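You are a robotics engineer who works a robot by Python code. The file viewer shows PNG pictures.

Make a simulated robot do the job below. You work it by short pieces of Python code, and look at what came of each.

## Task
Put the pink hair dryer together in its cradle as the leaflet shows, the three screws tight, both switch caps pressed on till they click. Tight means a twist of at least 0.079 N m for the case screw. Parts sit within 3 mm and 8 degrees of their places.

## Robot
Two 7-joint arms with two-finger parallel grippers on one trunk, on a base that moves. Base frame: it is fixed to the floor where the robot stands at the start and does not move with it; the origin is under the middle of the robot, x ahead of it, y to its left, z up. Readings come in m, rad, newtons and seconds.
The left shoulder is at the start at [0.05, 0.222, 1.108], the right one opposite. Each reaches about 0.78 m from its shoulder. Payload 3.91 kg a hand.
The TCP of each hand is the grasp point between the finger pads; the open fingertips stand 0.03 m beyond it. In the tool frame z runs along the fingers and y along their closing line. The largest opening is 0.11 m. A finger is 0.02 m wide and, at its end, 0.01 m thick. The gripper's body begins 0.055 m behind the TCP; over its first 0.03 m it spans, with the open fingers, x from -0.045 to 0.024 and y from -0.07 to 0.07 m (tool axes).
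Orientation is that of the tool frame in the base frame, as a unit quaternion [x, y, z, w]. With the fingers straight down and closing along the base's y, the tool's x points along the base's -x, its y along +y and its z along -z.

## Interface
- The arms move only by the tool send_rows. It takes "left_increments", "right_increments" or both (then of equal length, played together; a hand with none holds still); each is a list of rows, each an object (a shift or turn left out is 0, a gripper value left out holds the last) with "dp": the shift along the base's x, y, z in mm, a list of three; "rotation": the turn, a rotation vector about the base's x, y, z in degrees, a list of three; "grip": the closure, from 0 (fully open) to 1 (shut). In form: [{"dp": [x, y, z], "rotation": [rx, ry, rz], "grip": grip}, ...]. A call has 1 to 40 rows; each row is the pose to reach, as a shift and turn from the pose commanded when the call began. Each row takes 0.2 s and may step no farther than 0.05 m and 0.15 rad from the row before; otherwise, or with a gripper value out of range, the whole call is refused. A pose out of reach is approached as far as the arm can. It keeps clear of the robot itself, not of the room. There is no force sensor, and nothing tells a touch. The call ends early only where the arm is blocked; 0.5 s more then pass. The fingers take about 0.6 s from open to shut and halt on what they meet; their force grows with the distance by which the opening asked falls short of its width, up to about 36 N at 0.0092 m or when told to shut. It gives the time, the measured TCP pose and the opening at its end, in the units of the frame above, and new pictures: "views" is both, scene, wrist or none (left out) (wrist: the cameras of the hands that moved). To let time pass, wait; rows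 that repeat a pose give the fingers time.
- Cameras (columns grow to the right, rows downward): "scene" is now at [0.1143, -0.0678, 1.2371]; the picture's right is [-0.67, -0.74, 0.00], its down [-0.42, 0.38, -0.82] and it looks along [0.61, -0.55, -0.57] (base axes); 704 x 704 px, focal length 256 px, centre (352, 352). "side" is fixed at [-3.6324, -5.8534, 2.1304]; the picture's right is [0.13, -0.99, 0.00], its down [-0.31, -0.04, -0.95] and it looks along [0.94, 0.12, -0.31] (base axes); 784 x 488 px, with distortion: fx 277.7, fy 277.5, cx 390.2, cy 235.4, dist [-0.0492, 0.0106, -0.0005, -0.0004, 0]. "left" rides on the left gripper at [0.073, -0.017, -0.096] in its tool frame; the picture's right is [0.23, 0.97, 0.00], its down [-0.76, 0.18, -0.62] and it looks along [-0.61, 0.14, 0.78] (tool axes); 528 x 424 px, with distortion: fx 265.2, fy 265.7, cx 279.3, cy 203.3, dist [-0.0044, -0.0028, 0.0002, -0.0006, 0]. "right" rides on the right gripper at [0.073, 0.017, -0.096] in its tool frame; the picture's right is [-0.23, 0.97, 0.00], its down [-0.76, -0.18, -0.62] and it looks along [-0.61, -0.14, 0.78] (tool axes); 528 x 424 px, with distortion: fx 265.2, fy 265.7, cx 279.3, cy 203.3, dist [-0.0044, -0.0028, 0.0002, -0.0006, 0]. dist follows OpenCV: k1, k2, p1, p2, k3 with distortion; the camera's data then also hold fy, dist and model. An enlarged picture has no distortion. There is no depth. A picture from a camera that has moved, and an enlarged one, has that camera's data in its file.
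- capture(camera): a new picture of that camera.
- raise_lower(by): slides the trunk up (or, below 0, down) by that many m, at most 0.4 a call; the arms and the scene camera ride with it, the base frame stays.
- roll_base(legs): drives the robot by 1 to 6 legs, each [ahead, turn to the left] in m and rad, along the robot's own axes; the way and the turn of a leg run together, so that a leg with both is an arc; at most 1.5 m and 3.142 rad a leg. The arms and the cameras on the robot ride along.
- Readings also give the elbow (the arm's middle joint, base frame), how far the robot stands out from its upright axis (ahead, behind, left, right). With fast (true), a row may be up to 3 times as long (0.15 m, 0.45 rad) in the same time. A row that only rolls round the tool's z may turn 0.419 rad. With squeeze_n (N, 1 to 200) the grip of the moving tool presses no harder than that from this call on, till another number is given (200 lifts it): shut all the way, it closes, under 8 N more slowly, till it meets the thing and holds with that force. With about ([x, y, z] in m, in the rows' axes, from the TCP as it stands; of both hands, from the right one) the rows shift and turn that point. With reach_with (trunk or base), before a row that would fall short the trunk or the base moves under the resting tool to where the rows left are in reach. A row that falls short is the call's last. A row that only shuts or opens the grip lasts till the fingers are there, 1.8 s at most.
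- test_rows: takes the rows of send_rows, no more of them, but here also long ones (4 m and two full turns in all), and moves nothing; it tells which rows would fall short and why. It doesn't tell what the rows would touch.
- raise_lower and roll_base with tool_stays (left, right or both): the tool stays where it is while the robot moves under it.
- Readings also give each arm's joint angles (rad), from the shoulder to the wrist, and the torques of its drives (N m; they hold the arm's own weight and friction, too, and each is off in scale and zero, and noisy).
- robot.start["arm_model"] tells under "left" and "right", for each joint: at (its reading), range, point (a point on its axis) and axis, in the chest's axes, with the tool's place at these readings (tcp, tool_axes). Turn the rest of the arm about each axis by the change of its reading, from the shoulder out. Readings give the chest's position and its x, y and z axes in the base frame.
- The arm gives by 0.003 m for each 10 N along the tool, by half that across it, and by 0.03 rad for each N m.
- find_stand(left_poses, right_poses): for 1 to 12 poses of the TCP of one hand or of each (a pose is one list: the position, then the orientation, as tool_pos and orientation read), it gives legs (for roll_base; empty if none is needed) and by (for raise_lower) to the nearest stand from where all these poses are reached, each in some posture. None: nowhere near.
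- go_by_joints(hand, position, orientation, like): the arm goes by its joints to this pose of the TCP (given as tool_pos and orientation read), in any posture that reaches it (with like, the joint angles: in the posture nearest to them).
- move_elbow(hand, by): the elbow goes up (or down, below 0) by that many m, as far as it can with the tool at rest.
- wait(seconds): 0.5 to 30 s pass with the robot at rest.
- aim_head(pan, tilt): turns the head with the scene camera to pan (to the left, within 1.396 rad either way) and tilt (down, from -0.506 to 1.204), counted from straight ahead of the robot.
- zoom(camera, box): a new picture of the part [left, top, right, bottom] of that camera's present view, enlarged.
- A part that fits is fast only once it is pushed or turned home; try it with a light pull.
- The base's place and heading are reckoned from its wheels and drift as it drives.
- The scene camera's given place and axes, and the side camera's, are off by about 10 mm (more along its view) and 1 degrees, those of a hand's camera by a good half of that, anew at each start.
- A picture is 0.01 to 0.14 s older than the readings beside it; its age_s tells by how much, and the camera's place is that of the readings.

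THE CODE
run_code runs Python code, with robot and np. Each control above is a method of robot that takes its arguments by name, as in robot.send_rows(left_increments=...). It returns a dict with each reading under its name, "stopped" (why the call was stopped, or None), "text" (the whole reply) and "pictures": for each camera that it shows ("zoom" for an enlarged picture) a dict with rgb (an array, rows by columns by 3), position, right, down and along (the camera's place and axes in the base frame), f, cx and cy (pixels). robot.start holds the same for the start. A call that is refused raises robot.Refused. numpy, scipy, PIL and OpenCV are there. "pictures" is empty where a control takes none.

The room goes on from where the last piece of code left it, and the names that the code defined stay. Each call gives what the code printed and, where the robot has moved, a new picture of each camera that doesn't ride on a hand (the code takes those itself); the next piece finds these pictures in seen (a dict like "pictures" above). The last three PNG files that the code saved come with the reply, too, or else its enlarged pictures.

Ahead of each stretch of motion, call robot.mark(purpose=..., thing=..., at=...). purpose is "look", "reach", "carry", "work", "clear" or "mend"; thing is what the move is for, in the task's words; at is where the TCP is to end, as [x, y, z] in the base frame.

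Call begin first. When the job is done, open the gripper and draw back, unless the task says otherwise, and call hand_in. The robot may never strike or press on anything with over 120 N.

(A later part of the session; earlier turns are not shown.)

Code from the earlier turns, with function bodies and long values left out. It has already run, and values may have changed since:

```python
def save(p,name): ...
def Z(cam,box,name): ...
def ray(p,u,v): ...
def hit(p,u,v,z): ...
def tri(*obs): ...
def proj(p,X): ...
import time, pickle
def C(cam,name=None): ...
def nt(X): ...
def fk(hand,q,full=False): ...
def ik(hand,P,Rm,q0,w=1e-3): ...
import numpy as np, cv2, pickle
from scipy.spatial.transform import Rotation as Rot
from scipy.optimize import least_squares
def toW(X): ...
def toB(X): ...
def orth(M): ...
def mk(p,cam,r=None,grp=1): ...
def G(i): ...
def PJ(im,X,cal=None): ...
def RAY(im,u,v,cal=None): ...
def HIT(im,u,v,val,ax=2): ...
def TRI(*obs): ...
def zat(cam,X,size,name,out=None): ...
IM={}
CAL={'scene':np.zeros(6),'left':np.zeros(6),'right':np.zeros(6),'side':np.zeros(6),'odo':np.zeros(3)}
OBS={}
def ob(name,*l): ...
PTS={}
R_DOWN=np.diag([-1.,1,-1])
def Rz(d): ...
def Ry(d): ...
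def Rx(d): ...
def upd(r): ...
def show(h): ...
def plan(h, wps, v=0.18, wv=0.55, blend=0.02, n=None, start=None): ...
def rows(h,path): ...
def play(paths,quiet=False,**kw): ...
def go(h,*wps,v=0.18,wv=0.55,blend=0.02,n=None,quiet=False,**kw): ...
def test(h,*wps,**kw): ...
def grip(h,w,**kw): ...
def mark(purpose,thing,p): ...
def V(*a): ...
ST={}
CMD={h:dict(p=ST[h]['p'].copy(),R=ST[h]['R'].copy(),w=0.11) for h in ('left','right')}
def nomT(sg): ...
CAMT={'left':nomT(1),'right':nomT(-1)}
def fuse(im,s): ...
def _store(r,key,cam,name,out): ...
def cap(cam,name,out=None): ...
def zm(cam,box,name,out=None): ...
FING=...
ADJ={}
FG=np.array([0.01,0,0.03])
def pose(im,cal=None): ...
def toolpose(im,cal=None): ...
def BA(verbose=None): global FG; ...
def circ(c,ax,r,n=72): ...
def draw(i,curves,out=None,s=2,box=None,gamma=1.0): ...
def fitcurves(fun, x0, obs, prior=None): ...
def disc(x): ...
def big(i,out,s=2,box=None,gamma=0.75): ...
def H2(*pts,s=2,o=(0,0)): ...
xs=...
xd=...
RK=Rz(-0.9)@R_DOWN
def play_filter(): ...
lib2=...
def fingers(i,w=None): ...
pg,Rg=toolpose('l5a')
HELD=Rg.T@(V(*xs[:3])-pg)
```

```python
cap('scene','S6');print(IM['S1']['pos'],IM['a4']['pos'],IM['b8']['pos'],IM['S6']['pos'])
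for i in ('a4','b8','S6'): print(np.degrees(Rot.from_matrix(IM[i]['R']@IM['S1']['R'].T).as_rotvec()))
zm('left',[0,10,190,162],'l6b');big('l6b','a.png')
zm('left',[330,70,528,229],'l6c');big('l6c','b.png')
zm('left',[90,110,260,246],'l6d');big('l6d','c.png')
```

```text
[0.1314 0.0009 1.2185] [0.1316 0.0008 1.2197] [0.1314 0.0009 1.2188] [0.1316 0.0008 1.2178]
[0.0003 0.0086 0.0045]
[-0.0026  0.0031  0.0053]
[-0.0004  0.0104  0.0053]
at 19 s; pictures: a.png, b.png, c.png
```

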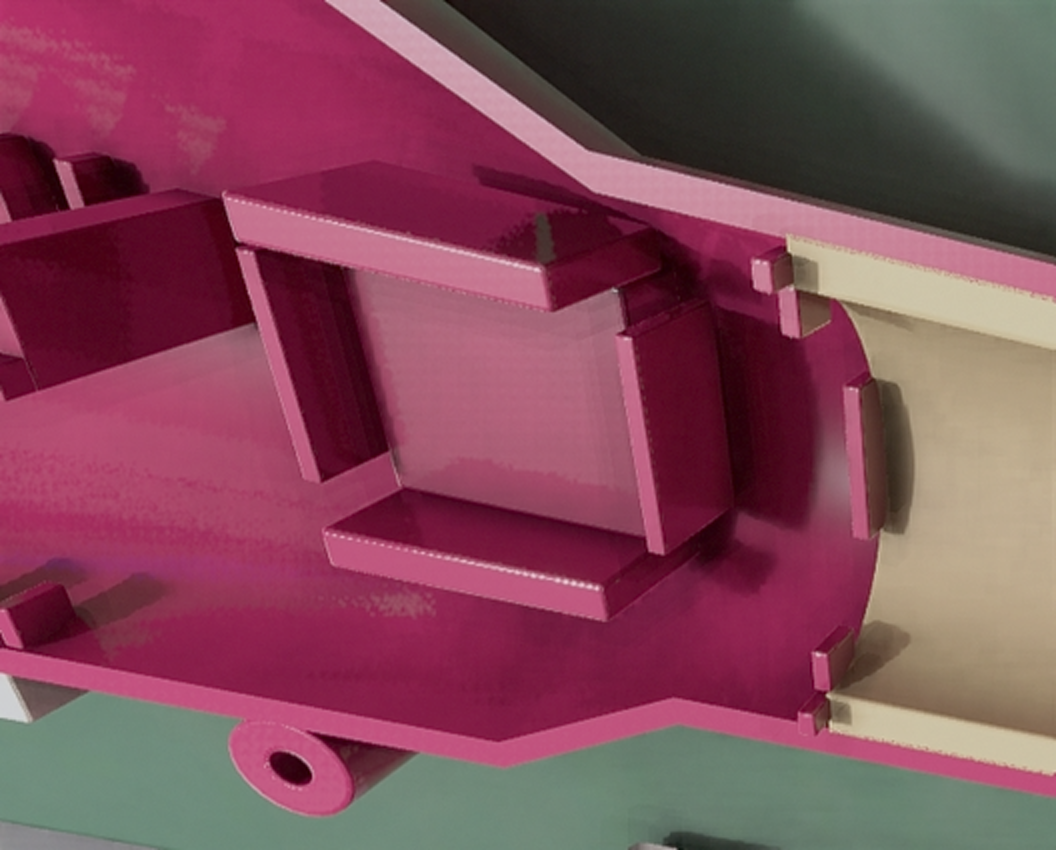

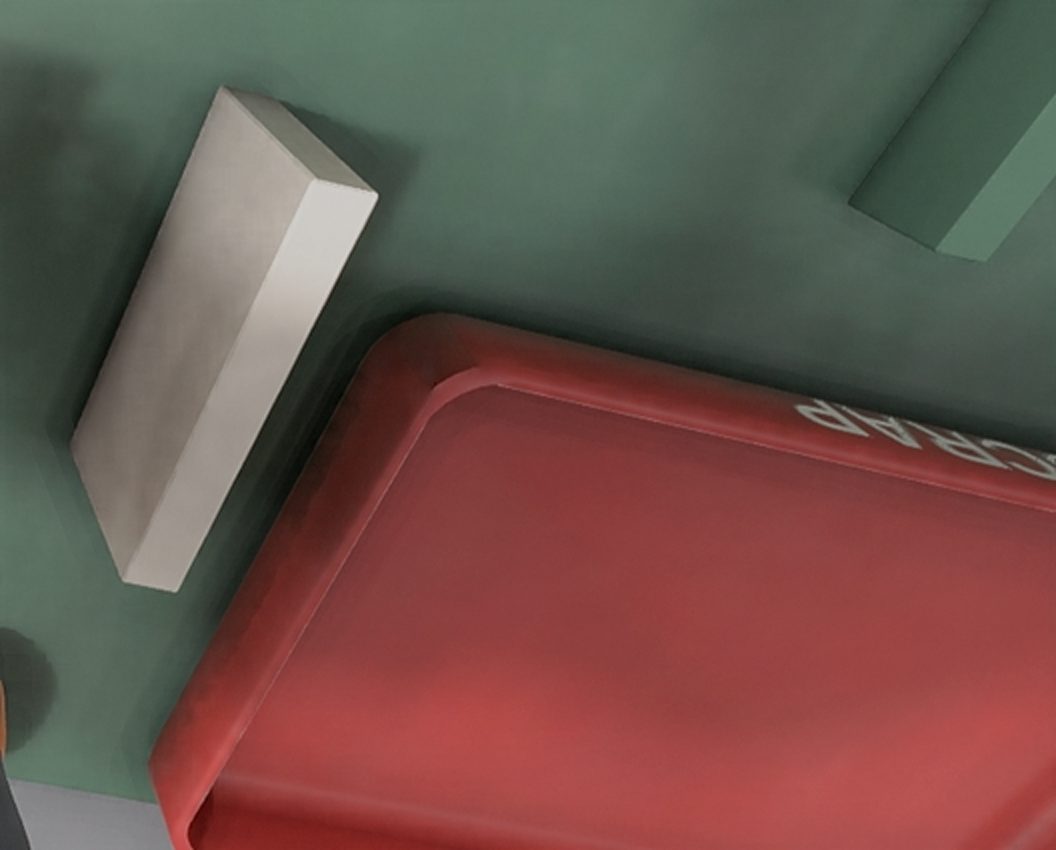

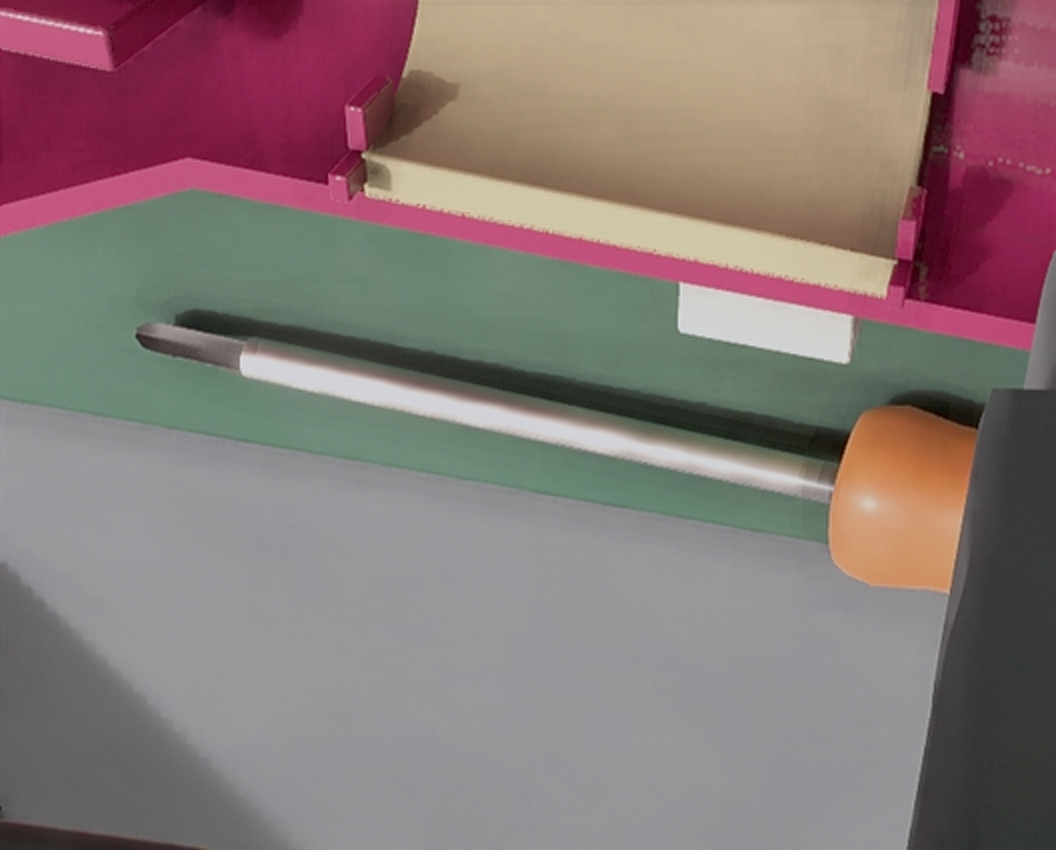

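```python
def ob2(name,*l,s=2):
    ob(name,*[(i,(u+.5)/s-.5,(v+.5)/s-.5) for i,u,v in l])
import inspect
def pose(im,cal=None):
    cal=cal or CAL
    c=cal[im['cam']]; p0,R0=im['pos'],im['R']
    a=cal.get('adj',ADJ).get(im.get('stop'))
    if a is not None:
        Q=Rot.from_rotvec(a[:3]).as_matrix(); R0=Q@R0; p0=p0+a[3:]
    R=R0@Rot.from_rotvec(c[:3]).as_matrix(); p=p0+R0@c[3:6]
    if im['grp']==0:
        o=cal['odo']; Q=Rot.from_euler('z',o[2]).as_matrix(); R=Q@R; p=Q@p+np.array([o[0],o[1],0])
    return p,R
def BA(verbose=None,nf=20):
    global FG
    names=[n for n in OBS if len(OBS[n])>=2]
    X0=np.array([PTS[n] if n in PTS else TRI(*[(i,*uv) for i,uv in OBS[n].items()])[0] for n in names])
    byim={}
    for k,n in enumerate(names):
        for i,uv in OBS[n].items(): byim.setdefault(i,[]).append((k,uv))
    stops=sorted({IM[i]['stop'] for i in byim if IM[i]['grp']==1},key=lambda s:int(s.split('_')[1]))
    sg=np.array([[.0003]*3+[.0005]*3 if s.startswith('scene') else [.0012]*3+[.0004]*3 for s in stops])
    n0=24+6*len(stops)
    def unpack(x): return {'scene':x[0:6],'left':x[6:12],'right':x[12:18],'side':np.zeros(6),'odo':x[18:21],'adj':{s:x[24+6*j:30+6*j] for j,s in enumerate(stops)}},x[21:24],x[n0:].reshape(-1,3)
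    pre={}
    for i,l in byim.items():
        idx=[k for k,_ in l];im=IM[i]; d=np.linalg.norm(X0[idx]-im['pos'],axis=1)[:,None]
        pre[i]=(idx,np.array([u for _,u in l],float),np.sqrt(1.0**2+(im['f']*0.00012/d)**2)*(2 if im['grp']==0 else 1))
    def f(x):
        cal,fg,X=unpack(x);res=[]
        for i,(idx,uv,sig) in pre.items(): res.append(((PJ(IM[i],X[idx],cal)-uv)/sig).ravel())
        for hd in FING:
            for i,sx,sy,u,v in FING[hd]:
                im=IM[i];T=CAMT[hd];c=cal[hd];Rc=T[1]@Rot.from_rotvec(c[:3]).as_matrix();pc=T[0]+T[1]@c[3:]
                Y=(np.array([sx*fg[0],sy*(im['w']/2+fg[1]),fg[2]])-pc)@Rc
                res.append((np.array([im['cx']+im['f']*Y[0]/Y[2],im['cy']+im['f']*Y[1]/Y[2]])-(u,v))/3)
        res+=[cal['scene'][:3]/.012,cal['scene'][3:]/.008,cal['left'][:3]/.007,cal['left'][3:]/.004,cal['right'][:3]/.007,cal['right'][3:]/.004,cal['odo']/.02,(fg-[.01,0,.03])/[.001,.0007,.0007]]
        res.append((x[24:n0].reshape(-1,6)/sg).ravel())
        return np.concatenate(res)
    x0=np.r_[CAL['scene'],CAL['left'],CAL['right'],CAL['odo'],FG,np.array([ADJ.get(s,np.zeros(6)) for s in stops]).ravel(),X0.ravel()]
    rowpt=np.concatenate([np.repeat(idx,2) for idx,_,_ in pre.values()]); rowst=np.concatenate([[stops.index(IM[i]['stop']) if IM[i]['grp']==1 else -1]*(2*len(idx)) for i,(idx,_,_) in pre.items()]); m=len(rowpt)
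    def jac(x):
        f0=f(x);J=np.zeros((len(f0),len(x)));e=1e-6
        for j in range(24):
            y=x.copy();y[j]+=e;J[:,j]=(f(y)-f0)/e
        for a in range(6):
            y=x.copy();y[24+a:n0:6]+=e;d=(f(y)-f0)/e;ok=np.where(rowst>=0)[0];J[ok,24+6*rowst[ok]+a]=d[ok]
        k=n0-24;J[len(f0)-k+np.arange(k),24+np.arange(k)]=1/sg.ravel()
        for a in range(3):
            y=x.copy();y[n0+a::3]+=e;d=(f(y)-f0)/e;J[np.arange(m),n0+3*rowpt+a]=d[:m]
        return J
    s=least_squares(f,x0,jac=jac,loss='soft_l1',x_scale=0.001,max_nfev=nf)
    cal,FG,X=unpack(s.x); ADJ.update(cal.pop('adj'))
    CAL.update({k:v.copy() for k,v in cal.items()}); PTS.update(dict(zip(names,X)))
    cov=np.linalg.inv(s.jac.T@s.jac); sd=np.sqrt(np.diag(cov))
    for j,k in enumerate(['scene','left','right']): print(k,np.degrees(cal[k][:3]).round(2),(cal[k][3:]*1e3).round(1),'sd',np.degrees(sd[6*j:6*j+3]).round(2),(sd[6*j+3:6*j+6]*1e3).round(1))
    print('fg',FG*1e3,'rms',round(np.sqrt(np.mean(s.fun**2)),2),{s:np.r_[np.degrees(ADJ[s][:3]).round(2),(ADJ[s][3:]*1e3).round(1)].tolist() for s in stops[-3:]})
    for k,n in enumerate(names):
        e={i:round(float(np.linalg.norm(PJ(i,X[k])-uv)),1) for i,uv in OBS[n].items()}
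        if verbose is True or (verbose and any(n.startswith(v) for v in verbose)) or max(e.values())>4:
            print(n,(X[k]*1e3).round(1),(sd[n0+3*k:n0+3+3*k]*1e3).round(1),{i:v for i,v in e.items() if v>2})
ob2('front_near',('l6a',778,167));ob2('ear',('l6b',291,767))
ob2('ms_nr',('l6b',222,195));ob('ms_nr',('l1a',309,178),('b1',639,295))
ob2('ms_nl',('l6b',543,266));ob('ms_nl',('l1a',405,203),('b1',539,295))
ob2('ms_fl',('l6b',607,620),('l6d',110,70));ob('ms_fl',('l1a',380,302),('b1',538,212))
ob2('ms_fr',('l6b',331,563));ob('ms_fr',('l1a',291,283),('b1',631,212))
ob2('sup_nr',('l6c',315,181));ob2('sup_nl',('l6c',378,194));ob2('sup_fl',('l6c',177,593),('l6a',1018,710));ob2('sup_fr',('l6c',123,581),('l6a',956,698));ob2('supb_nr',('l6c',220,86));ob2('gb_fl',('l6c',985,262));ob2('gb_fr',('l6c',935,250))
ob2('kink_f1',('l6b',680,725),('l6d',192,190));ob('kink_f1',('l1a',393,333),('b1',518,186))
ob2('kink_f2',('l6b',503,768));ob('kink_f2',('l1a',322,342),('b1',584,168))
ob2('fpost_l',('l6a',215,636),('l6d',850,363));ob('fpost_l',('l2a',184,384),('l1b',154,297),('b1',302,177))
ob2('fpost_r',('l6a',53,607),('l6d',678,332));ob('fpost_r',('l2a',106,371),('l1b',103,289),('b1',361,177))
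ob2('lip_in',('l6a',742,263));ob('lip_in',('l2a',436,241),('l1b',340,210))
t0=time.time();BA(['front','rear','ms_','kink','fpost','lip','ear','boss','sup']);print(time.time()-t0)
for nm,uv in dict(r1a=(535,148),r1b=(550,152),r1c=(522,193),r1d=(538,197),r2a=(603,165),r2b=(618,168),r2c=(592,210),r2d=(608,214),lip1=(680,182),lip2=(665,243)).items():
    print(nm,[(HIT('l6a',*H2(uv)[0],z)*1e3).round(1) for z in (PTS['front_near'][2],PTS['front_near'][2]-.003)])
```

```text
scene [ 0.14 -0.01  0.49] [-4.7  6.8 10.5] sd [0.11 0.13 0.09] [1.  1.1 1.3]
left [-0.34 -0.15  0.44] [-1.2  0.2  6.1] sd [0.14 0.13 0.09] [0.4 0.6 1.2]
right [ 0.32 -0.12  0.01] [-2.7 -1.5 -6.8] sd [0.29 0.25 0.13] [3.3 3.2 2.3]
fg [ 9.5082  0.8643 29.9193] rms 0.93 {'scene_2': [-0.0, 0.0, -0.0, 0.1, -0.1, -0.3], 'left_2': [-0.01, 0.01, -0.01, 0.0, -0.1, -0.0], 'left_5': [0.08, -0.0, -0.08, -0.1, 1.2, -0.0]}
boss1 [432.4 -68.6 882.1] [0.8 0.6 1.4] {}
boss2 [339.8 -66.8 882.6] [0.8 0.5 1.7] {}
ear [536.2 -70.7 882.1] [1.  0.7 1.4] {}
rear_near [ 446.4 -130.9  881.1] [0.9 0.7 1.5] {}
rear_far [ 528.5 -132.3  882.2] [1.3 0.8 1.7] {}
front_near [461.3  99.9 882.1] [0.7 0.6 1.4] {}
front_far [521.4  99.2 883.1] [1.4 0.7 1.7] {}
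sup_nl [463.  154.9 873.8] [0.7 0.6 1.3] {}
sup_nr [462.6 146.8 874.3] [0.7 0.6 1.3] {}
sup_fl [522.6 153.9 874.6] [0.8 0.7 1.3] {}
sup_fr [522.5 145.3 874.5] [0.8 0.7 1.3] {}
supb_nl [463.1 155.3 832.6] [0.8 0.7 1.4] {}
supb_nr [463.2 147.  832.5] [0.8 0.7 1.4] {}
ms_nr [470.2 -57.4 881.2] [0.8 0.6 1.4] {'l1a': 15.0}
ms_nl [470.3 -27.6 881.5] [0.8 0.6 1.4] {'l1a': 7.7, 'b1': 3.3}
ms_fl [508.  -28.3 882.2] [0.8 0.6 1.4] {}
ms_fr [507.2 -57.8 882. ] [0.9 0.7 1.4] {}
kink_f1 [520.  -22.  882.8] [0.9 0.6 1.4] {}
kink_f2 [530.4 -44.5 882.1] [1.1 0.7 1.5] {}
fpost_l [529.3  48.7 879.8] [1.  0.6 1.5] {}
fpost_r [529.   28.9 879.9] [0.9 0.6 1.5] {}
lip_in [470.8  99.4 883. ] [0.8 0.6 1.5] {}
2.1334292888641357
r1a [array([464.4,  75.7, 882.1]), array([465.1,  75.9, 879.1])]
r1b [array([464.4,  77.2, 882.1]), array([465.2,  77.5, 879.1])]
r1c [array([468.9,  75.3, 882.1]), array([469.7,  75.5, 879.1])]
r1d [array([468.9,  77. , 882.1]), array([469.8,  77.2, 879.1])]
r2a [array([464.6,  82.7, 882.1]), array([465.3,  83.1, 879.1])]
r2b [array([464.5,  84.3, 882.1]), array([465.3,  84.6, 879.1])]
r2c [array([469.1,  82.7, 882.1]), array([469.9,  83. , 879.1])]
r2d [array([469.1,  84.4, 882.1]), array([470. ,  84.7, 879.1])]
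lip1 [array([464.6,  90.8, 882.1]), array([465.3,  91.3, 879.1])]
lip2 [array([470.8,  90.9, 882.1]), array([471.6,  91.3, 879.1])]
at 19 s; pictures: none, as the robot has not moved
```

```python
OBS['ms_nr'].pop('l1a');OBS['ms_nl'].pop('l1a');BA(['ms_n','front'])
DY=-1.05; RD=Rz(DY); OD=V(488.4,-69.7,882.2)
def D(*a): return OD+RD@V(*a)
def toD(X): return (np.asarray(X)-OD)@RD*1e3
RK=RD@R_DOWN
for n in ['front_near','front_far','rear_near','rear_far','boss1','boss2','ear','ms_nr','ms_nl','ms_fl','ms_fr','kink_f1','kink_f2','sup_nl','sup_fr','lip_in']: print(n,toD(PTS[n]).round(1))
p,R=toolpose('l6a');print(toD(p),np.degrees(Rot.from_matrix(R@RK.T).as_rotvec()))
x0=np.r_[(p+R@V(0.16,0,36.8))*1e3,26.7,4,-0.9,0]
xh=fitcurves(disc,x0,[('l6a',0,H2((570,277),(578,400),(562,560),(508,490),(540,340))),('l6a',1,H2((612,284),(622,350),(612,480),(590,615)))],[1,1,.3,.05,.1,.5,.5]);print(xh,toD(V(*xh[:3])))
for nm,uv in dict(r1b=(550,152),r1d=(538,197),r2a=(603,165),r2c=(592,210),lip1=(680,182),lip2=(665,243)).items(): print(nm,toD(HIT('l6a',*H2(uv)[0],.8822)).round(1))
draw('l6a',disc(xh)+fingers('l6a')+[circ(D(0,149.3,0),RD[:,1],.0267)],'a.png',gamma=.7);
```

```text
scene [ 0.14 -0.    0.48] [-4.8  6.7 10.5] sd [0.11 0.13 0.09] [1.  1.1 1.3]
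left [-0.34 -0.15  0.44] [-1.2  0.2  6.1] sd [0.13 0.13 0.09] [0.4 0.6 1.2]
right [ 0.32 -0.12  0.  ] [-2.5 -1.5 -6.7] sd [0.29 0.25 0.13] [3.2 3.2 2.3]
fg [ 9.5091  0.869  29.9193] rms 0.59 {'scene_2': [-0.0, 0.0, -0.0, 0.1, -0.1, -0.3], 'left_2': [-0.01, 0.01, -0.01, 0.0, -0.1, -0.0], 'left_5': [0.08, -0.0, -0.07, -0.1, 1.2, -0.1]}
front_near [461.3  99.9 882.1] [0.7 0.6 1.4] {}
front_far [521.3  99.2 883.2] [1.4 0.7 1.7] {}
ms_nr [470.2 -57.1 881.7] [0.8 0.7 1.4] {}
ms_nl [470.1 -27.  882.4] [0.9 0.8 1.7] {'b1': 2.2}
front_near [-30.2 169.1  -0.1]
front_far [ 29.8 169.5   1. ]
rear_near [-41.  -61.9  -1. ]
rear_far [ 41.1 -61.8   0.2]
boss1 [-56.2   0.1   0. ]
boss2 [-148.8    0.2    0.6]
ear [47.9 -0.1 -0.1]
ms_nr [-18.5  12.3  -0.5]
ms_nl [-19.1  42.3   0.2]
ms_fl [18.9 41.7 -0. ]
ms_fr [18.7 12.3 -0.2]
kink_f1 [30.7 48.3  0.6]
kink_f2 [41.6 26.  -0.1]
sup_nl [-29.5 224.1  -8.4]
sup_fr [ 30.2 215.6  -7.7]
lip_in [-20.7 168.8   0.8]
[  0.0526 151.2837  73.4293] [-0.0153 -0.0277  0.2259]
res [-0.1  0.9  4.1 -1.1  1.1  0.1 -1.6 -0.9 -0.7  1.  -0.4 -0.1 -0.  -3.6  1.5 -0.6]
sd [0.21 0.15 0.3  0.05 0.15 0.45 0.29]
[492.0561  81.1609 918.805   26.6975   3.6424  -0.1715  -0.315 ] [  0.891  150.9025  36.605 ]
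r1b [-26.7 146.5  -0. ]
r1d [-22.2 146.3  -0. ]
r2a [-26.6 152.   -0. ]
r2c [-22.1 152.   -0. ]
lip1 [-26.8 160.   -0. ]
lip2 [-20.6 160.2  -0. ]
at 19 s; pictures: a.png
```

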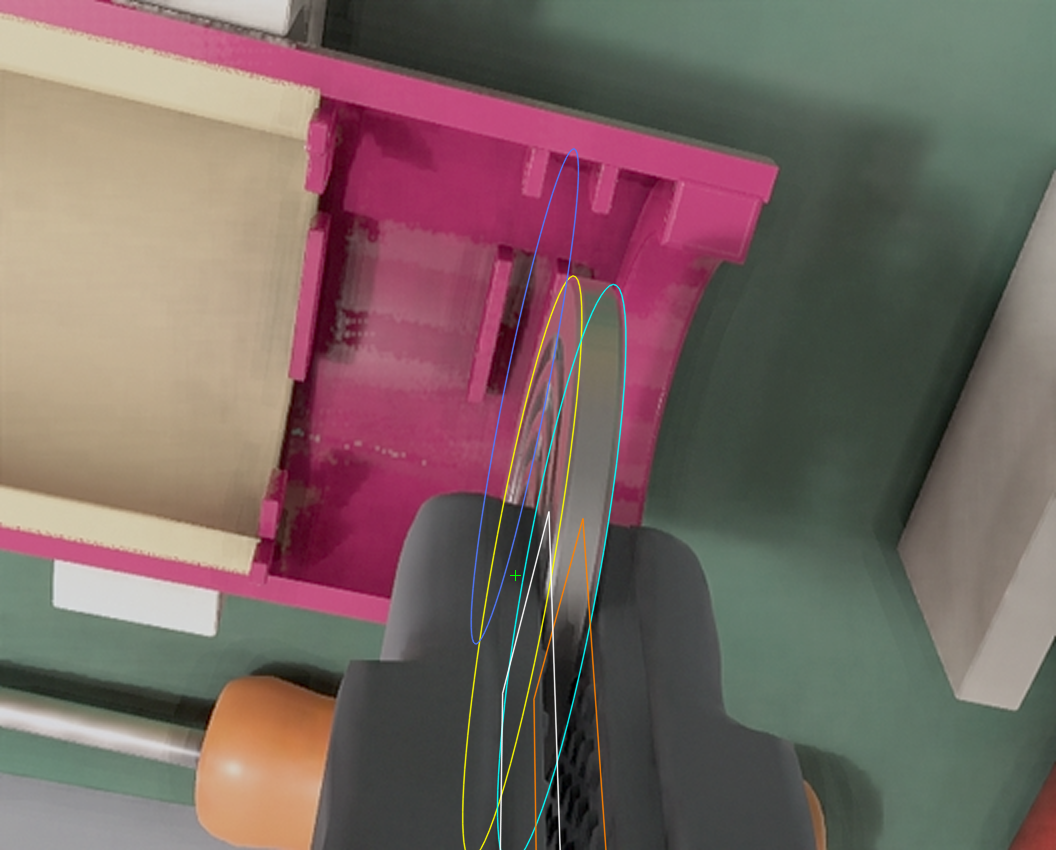

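```python
def nudge(h,dx=0,dy=0,dz=0,rot=None,w=None):
    c=CMD[h]; return (c['p']+RD@V(dx,dy,dz), c['R'] if rot is None else Rot.from_rotvec(np.radians(rot)).as_matrix()@c['R'], w)
go('left',nudge('left',-0.5,-1.8,-20,rot=[0,0,-0.4]),v=0.06)
zm('left',[215,75,345,179],'l7a')
draw('l7a',[circ(D(0,147.2,16.6),RD[:,1],.0267),circ(D(0,151.2,16.6),RD[:,1],.0267),np.array([D(-27,146.4,0),D(-22,146.4,0)]),np.array([D(-27,152,0),D(-22,152,0)]),D(-30.2,169.1,0)],'a.png',gamma=.7);
```

```text
left t 20.2 p [489.   80.3 935.2] err [-1.5  0.1  0.2] rerr [-0.11 -0.02  0.45] w 3.0 q [ 1.72  0.4  -1.74  1.47 -1.42  1.48 -2.11] chest [   1.8    0.5 1106.8]
at 20 s; pictures: scene, side, a.png
```

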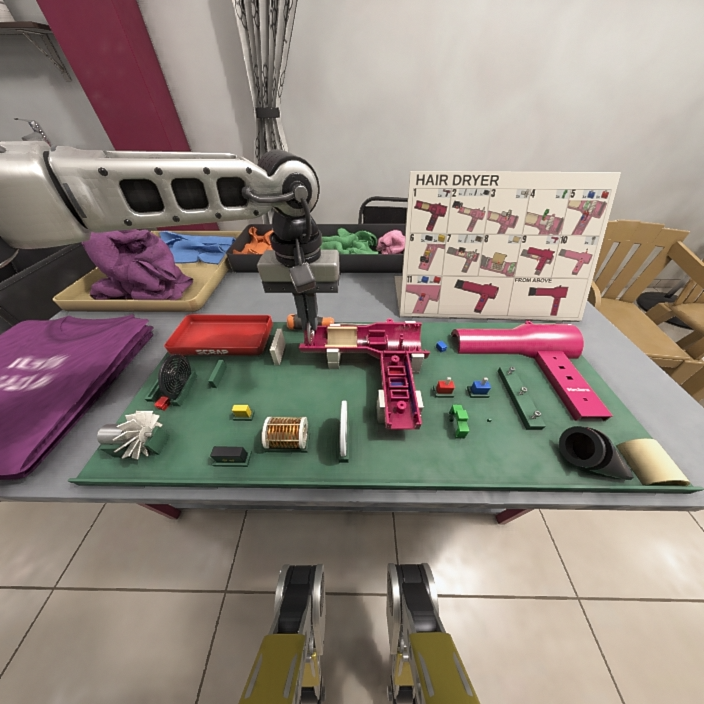

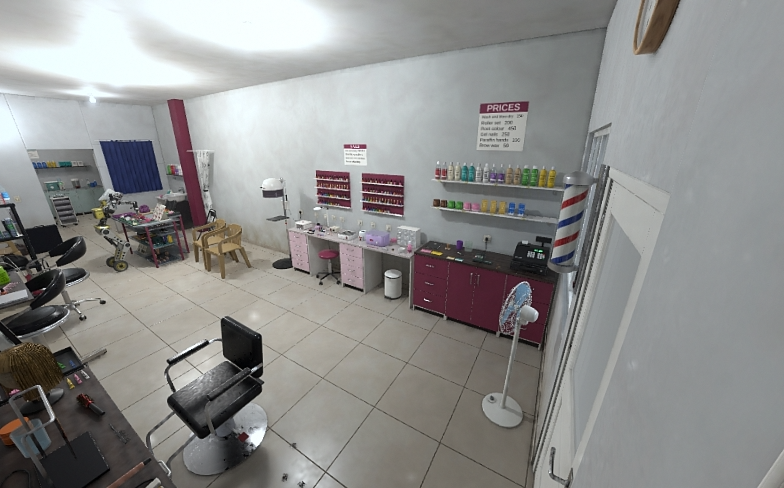

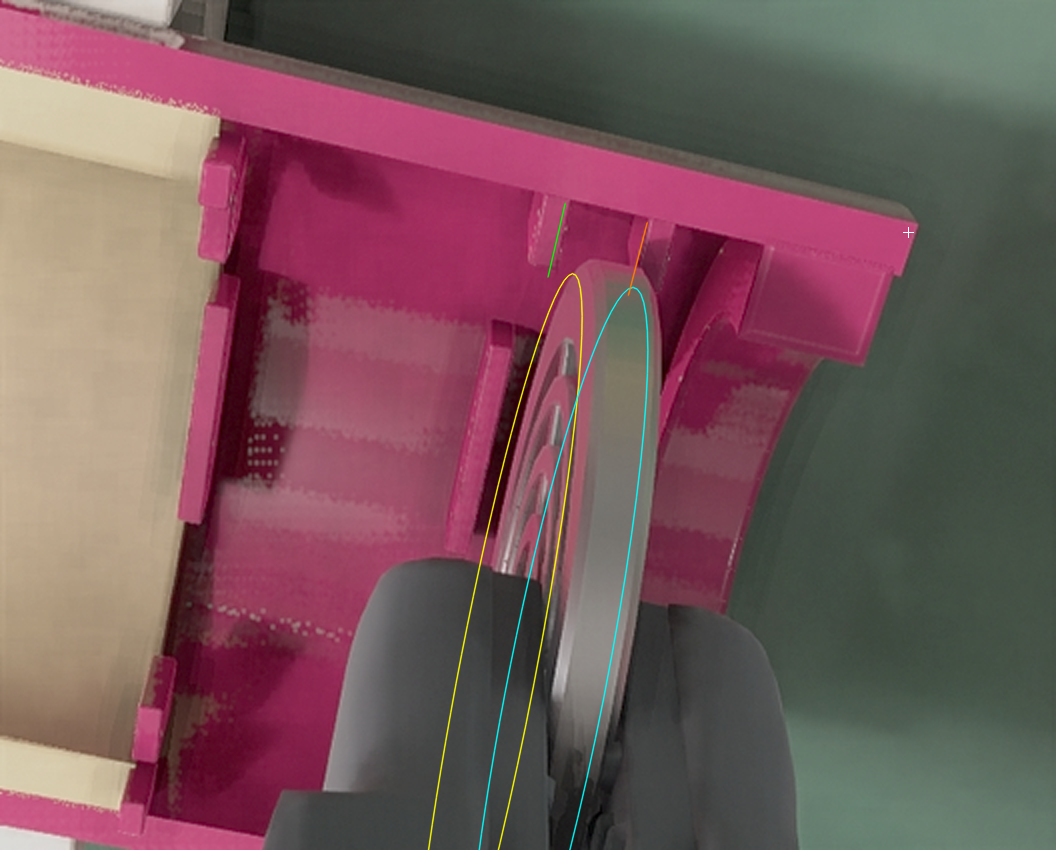

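```python
def loc(*obs,s=2,quiet=False):
    # obs: (image, point or name, u, v) in enlarged px; adjusts that stop's pose
    st=IM[obs[0][0]]['stop']; sc=st.startswith('scene')
    sg=np.array([.0003]*3+[.001]*3 if sc else [.0012]*3+[.001]*3)
    def f(x):
        cal=dict(CAL);cal['adj']={st:x};res=[]
        for i,X,u,v in obs:
            X=PTS[X] if isinstance(X,str) else X; im=IM[i]; sig=np.sqrt(1+(im['f']*.00015/np.linalg.norm(X-im['pos']))**2)
            res+=list((PJ(i,X,cal)-H2((u,v),s=s)[0])/sig)
        return np.r_[res,x/sg]
    o=least_squares(f,np.zeros(6),x_scale=1e-3);ADJ[st]=o.x
    if not quiet: print('adj',np.degrees(o.x[:3]).round(2),(o.x[3:]*1e3).round(2),'res',o.fun[:-6].round(1))
    if not sc:
        p,R=toolpose(obs[0][0]); print('tool in D',toD(p).round(2),'rot',np.degrees(Rot.from_matrix(R@RK.T).as_rotvec()).round(2),'cmd',toD(IM[obs[0][0]]['cmd']['p']).round(2)); return p,R
p,R=loc(('l7a','front_near',918,224),('l7a','lip_in',864,366))
print(toD(p+R@V(-0.3,-0.15,36.8)))
go('left',nudge('left',0.3,-0.5,-17.3),v=0.03)
zm('left',[215,75,345,179],'l8a')
draw('l8a',[circ(D(0,147.2,0),RD[:,1],.0267),circ(D(0,151.2,0),RD[:,1],.0267),np.array([D(-27,146.4,0),D(-22,146.4,0)]),np.array([D(-27,152,0),D(-22,152,0)]),D(-30.2,169.1,0)],'a.png',gamma=.7);
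zat('scene',D(0,140,0),0.1,'s8');draw('s8',[circ(D(0,147.2,0),RD[:,1],.0267)],'b.png',s=1);
```

```text
adj [-0.   -0.01  0.  ] [ 0.48 -0.34 -0.12] res [-0.9  0.3  0.8 -0.2]
tool in D [ -1.77 150.36  53.89] rot [-0.08 -0.03  0.18] cmd [ -0.68 149.92  52.8 ]
[ -1.4548 150.1546  17.0913]
left t 21.4 p [489.7  80.1 918.9] err [-1.1  0.4  1.2] rerr [-0.09 -0.13  0.45] w 3.0 q [ 1.7   0.39 -1.75  1.46 -1.44  1.45 -2.11] chest [   1.4    0.5 1106.8]
at 21 s; pictures: scene, side, a.png, b.png
```

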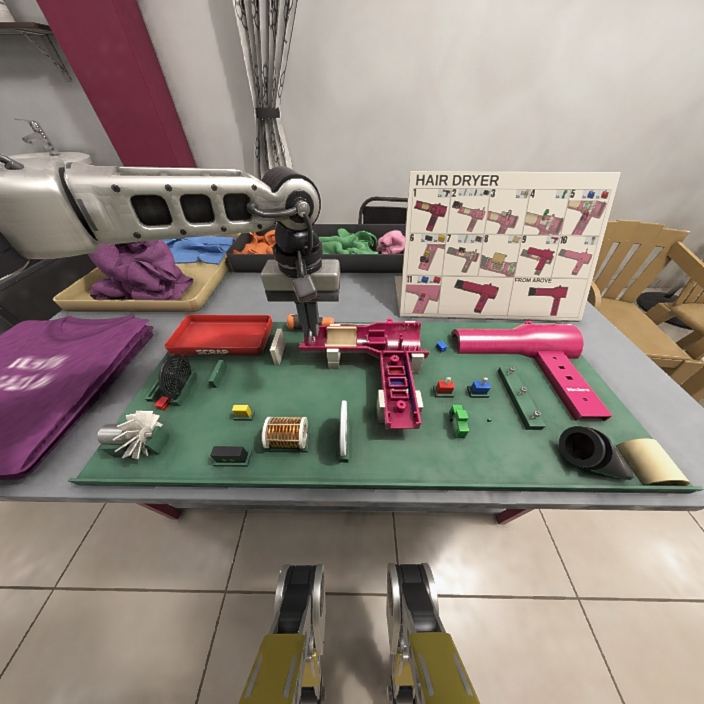

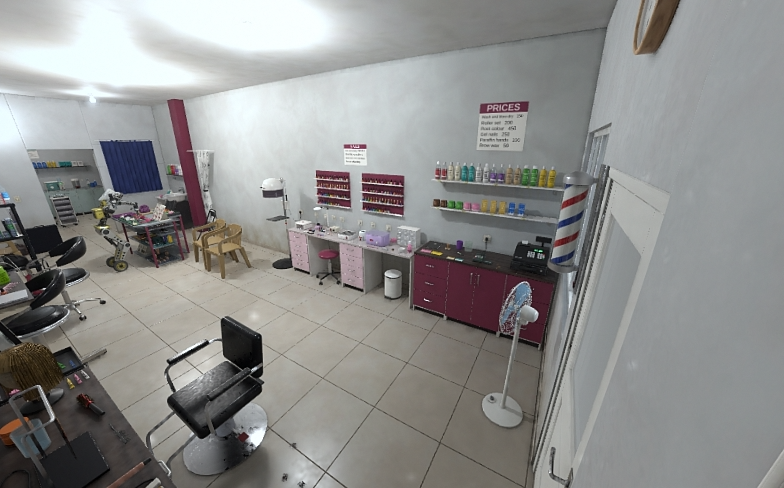

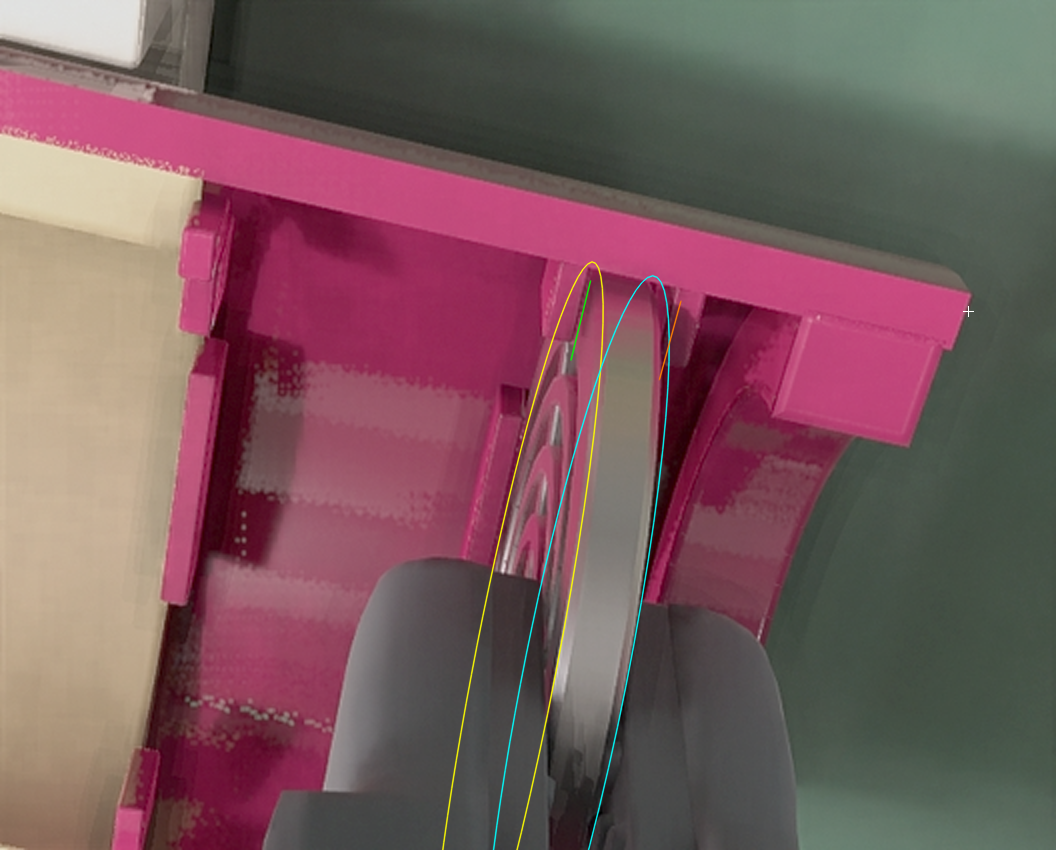

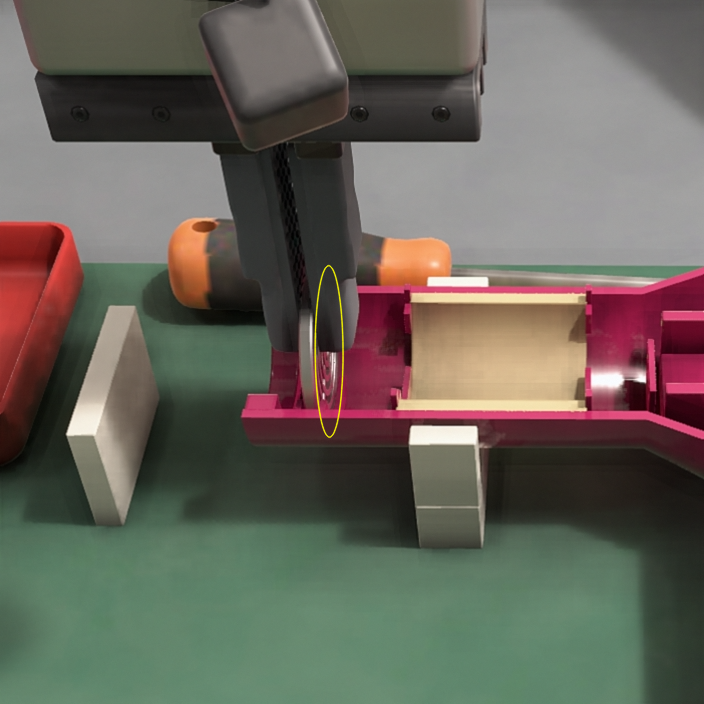

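```python
mark('clear','small silver grille',D(0,149,85))
grip('left',0.016)
mark('reach','large dark grille',V(406.3,301.8,913))
go('left',nudge('left',0,0,45),(V(450,200,975),RK,0.02),V(406.3,301.6,962),V(406.3,301.6,913),v=0.2)
zm('left',[205,65,365,193],'l9a')
draw('l9a',disc(xd)+fingers('l9a'),'a.png',gamma=.7);
zat('scene',D(0,140,0),0.1,'s9');draw('s9',[circ(D(0,147.2,0),RD[:,1],.0267)],'b.png',s=2,box=[200,220,500,470]);
```

```text
left t 21.9 p [489.8  79.7 916.3] err [-1.  -0.  -1.4] rerr [-0.23 -0.04 -0.14] w 15.9 q [ 1.69  0.39 -1.75  1.46 -1.44  1.45 -2.12] chest [   1.8    0.5 1106.7]
left t 24.5 p [405.2 300.9 913.8] err [-1.1 -0.7  0.8] rerr [ 0.25 -0.07 -0.05] w 20.0 q [ 1.74  1.15 -1.79  1.94 -1.53  1.48 -2.38] chest [   0.8    0.6 1108.2]
at 25 s; pictures: scene, side, a.png, b.png
```

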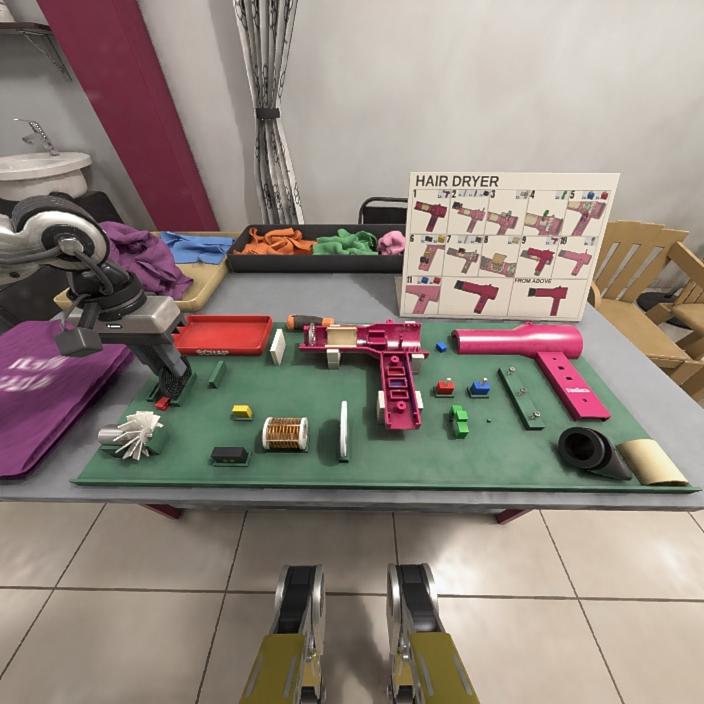

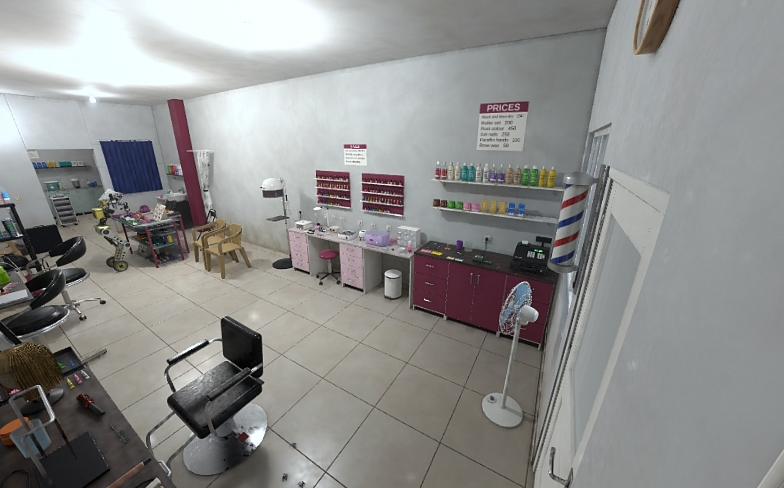

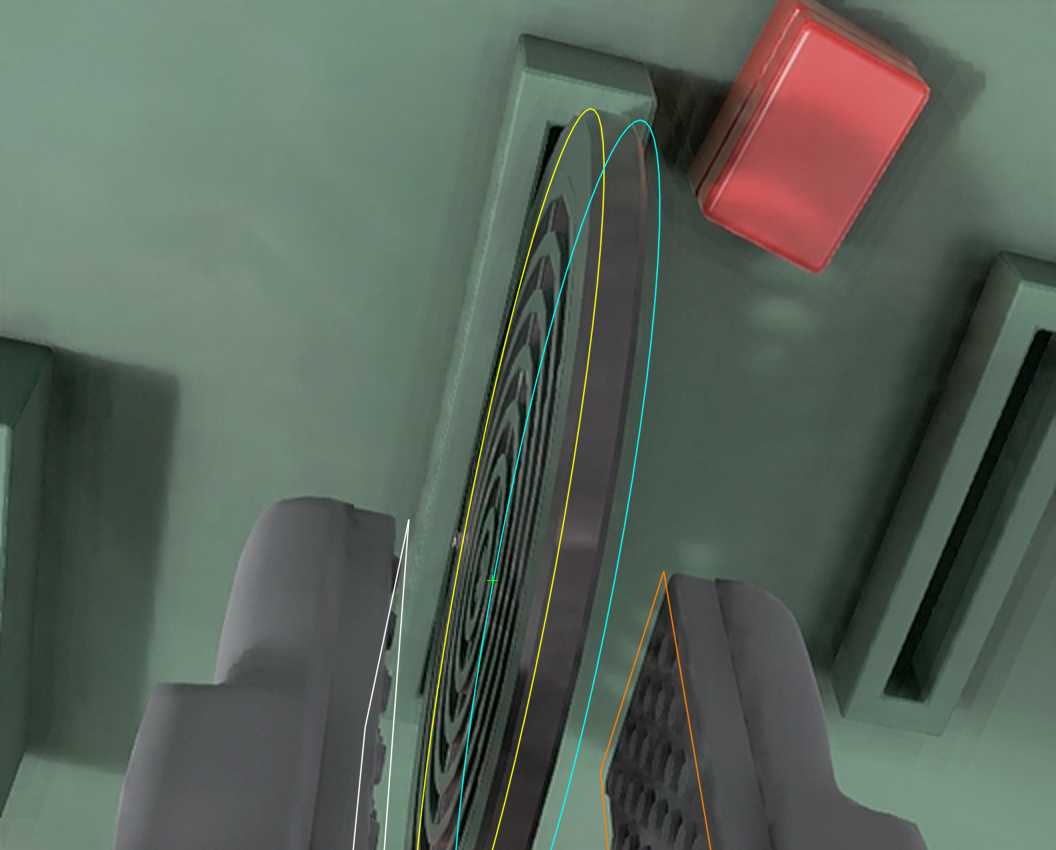

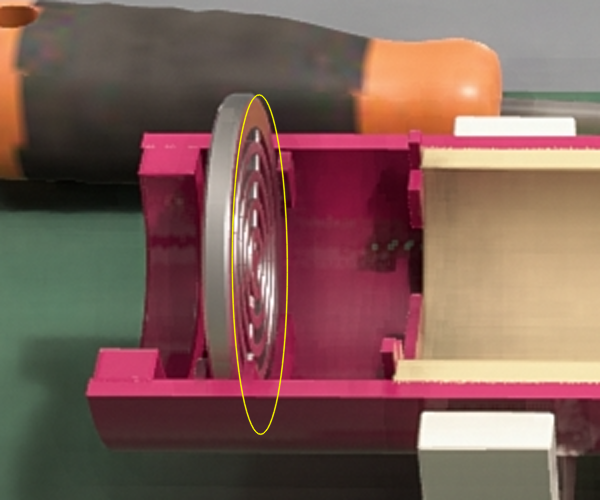

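```python
ry=[toD(HIT('b2',u,60,.8822)) for u in (357,385,421,443)];print(np.round(ry,1))
grip('left',0.0)
zm('left',[205,65,365,193],'l10a');pg,Rg=toolpose('l10a');HELD=Rg.T@(V(*xd[:3])-pg);print(HELD*1e3)
ys=(ry[2][1]+ry[3][1])/2
mark('carry','large dark grille',D(0,ys,43))
go('left',V(406.3,301.6,965),V(430,230,1000),D(0,20,122),D(0,ys,112),D(0,ys,88),v=0.2)
cap('left','L11','a.png')
zm('left',[190,30,390,190],'l11a');big('l11a','b.png')
```

```text
[[ 34.9 -27.4  -0. ]
 [ 35.  -36.5  -0. ]
 [ 35.  -48.3  -0. ]
 [ 35.1 -55.5  -0. ]]
left t 25.9 p [405.1 300.8 913.8] err [-1.2 -0.8  0.8] rerr [ 0.25 -0.07 -0.05] w 2.9 q [ 1.74  1.15 -1.79  1.94 -1.53  1.48 -2.38] chest [   0.8    0.6 1108.2]
[-0.4799  0.8256 42.251 ]
left t 29.4 p [ 487.1 -123.2  970.1] err [-0.3 -1.7 -0.1] rerr [ 0.25 -0.07 -0.05] w 2.9 q [ 1.74 -0.31 -1.68  0.74 -1.34  1.58 -2.13] chest [  -0.4    0.4 1107.8]
at 29 s; pictures: scene, side, a.png, b.png
```

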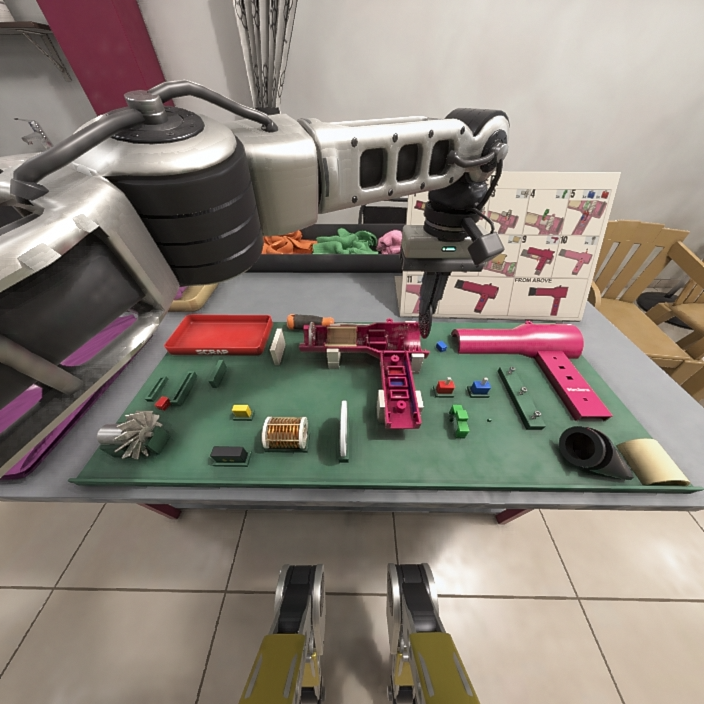

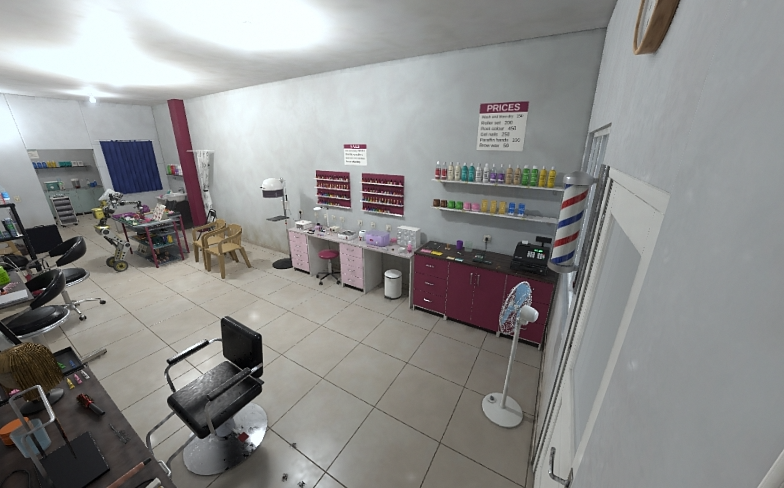

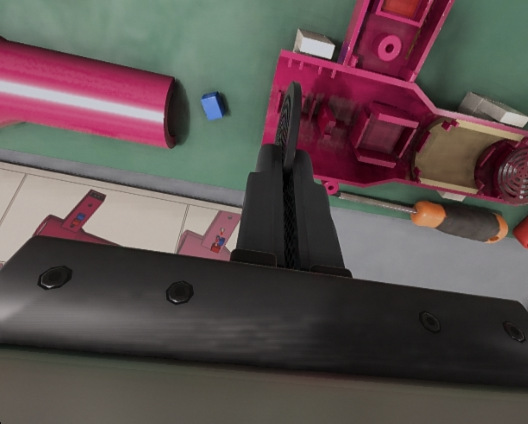

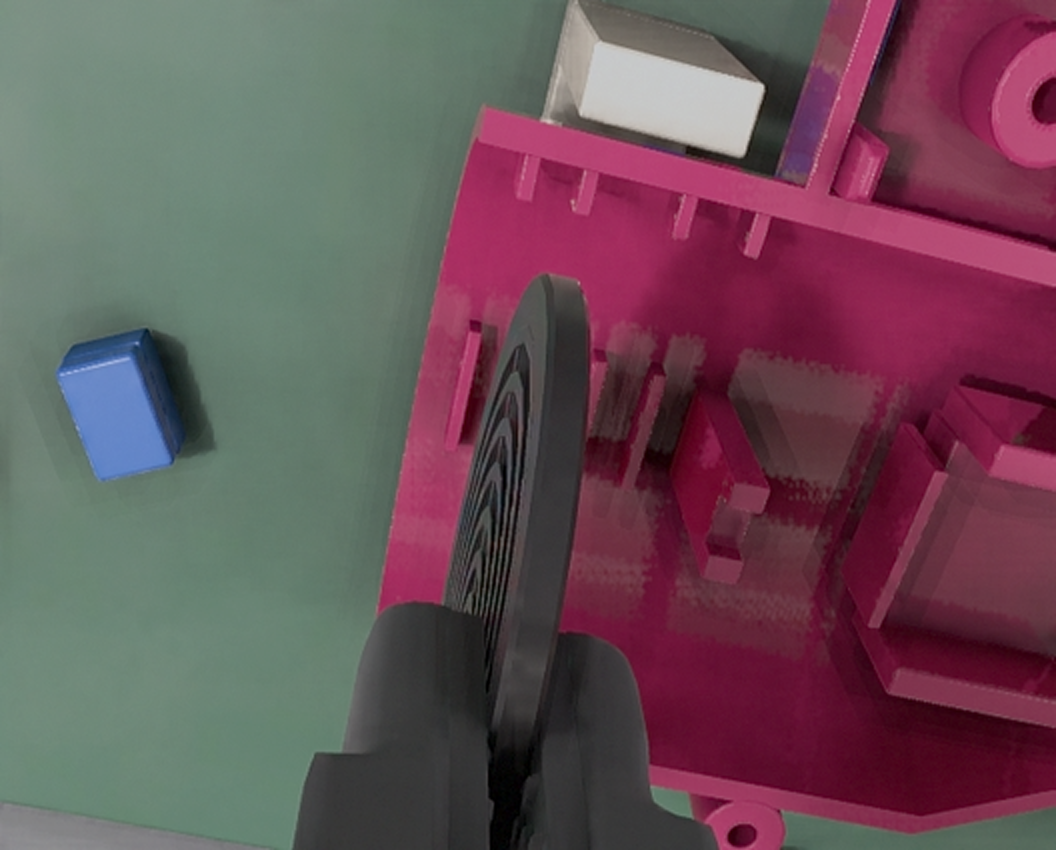

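```python
zm('left',[335,0,528,155],'l11b');big('l11b','a.png')
zm('left',[330,120,528,279],'l11c');big('l11c','b.png')
zm('left',[0,20,240,213],'l11d');big('l11d','c.png')
```

```text
at 29 s; pictures: a.png, b.png, c.png
```

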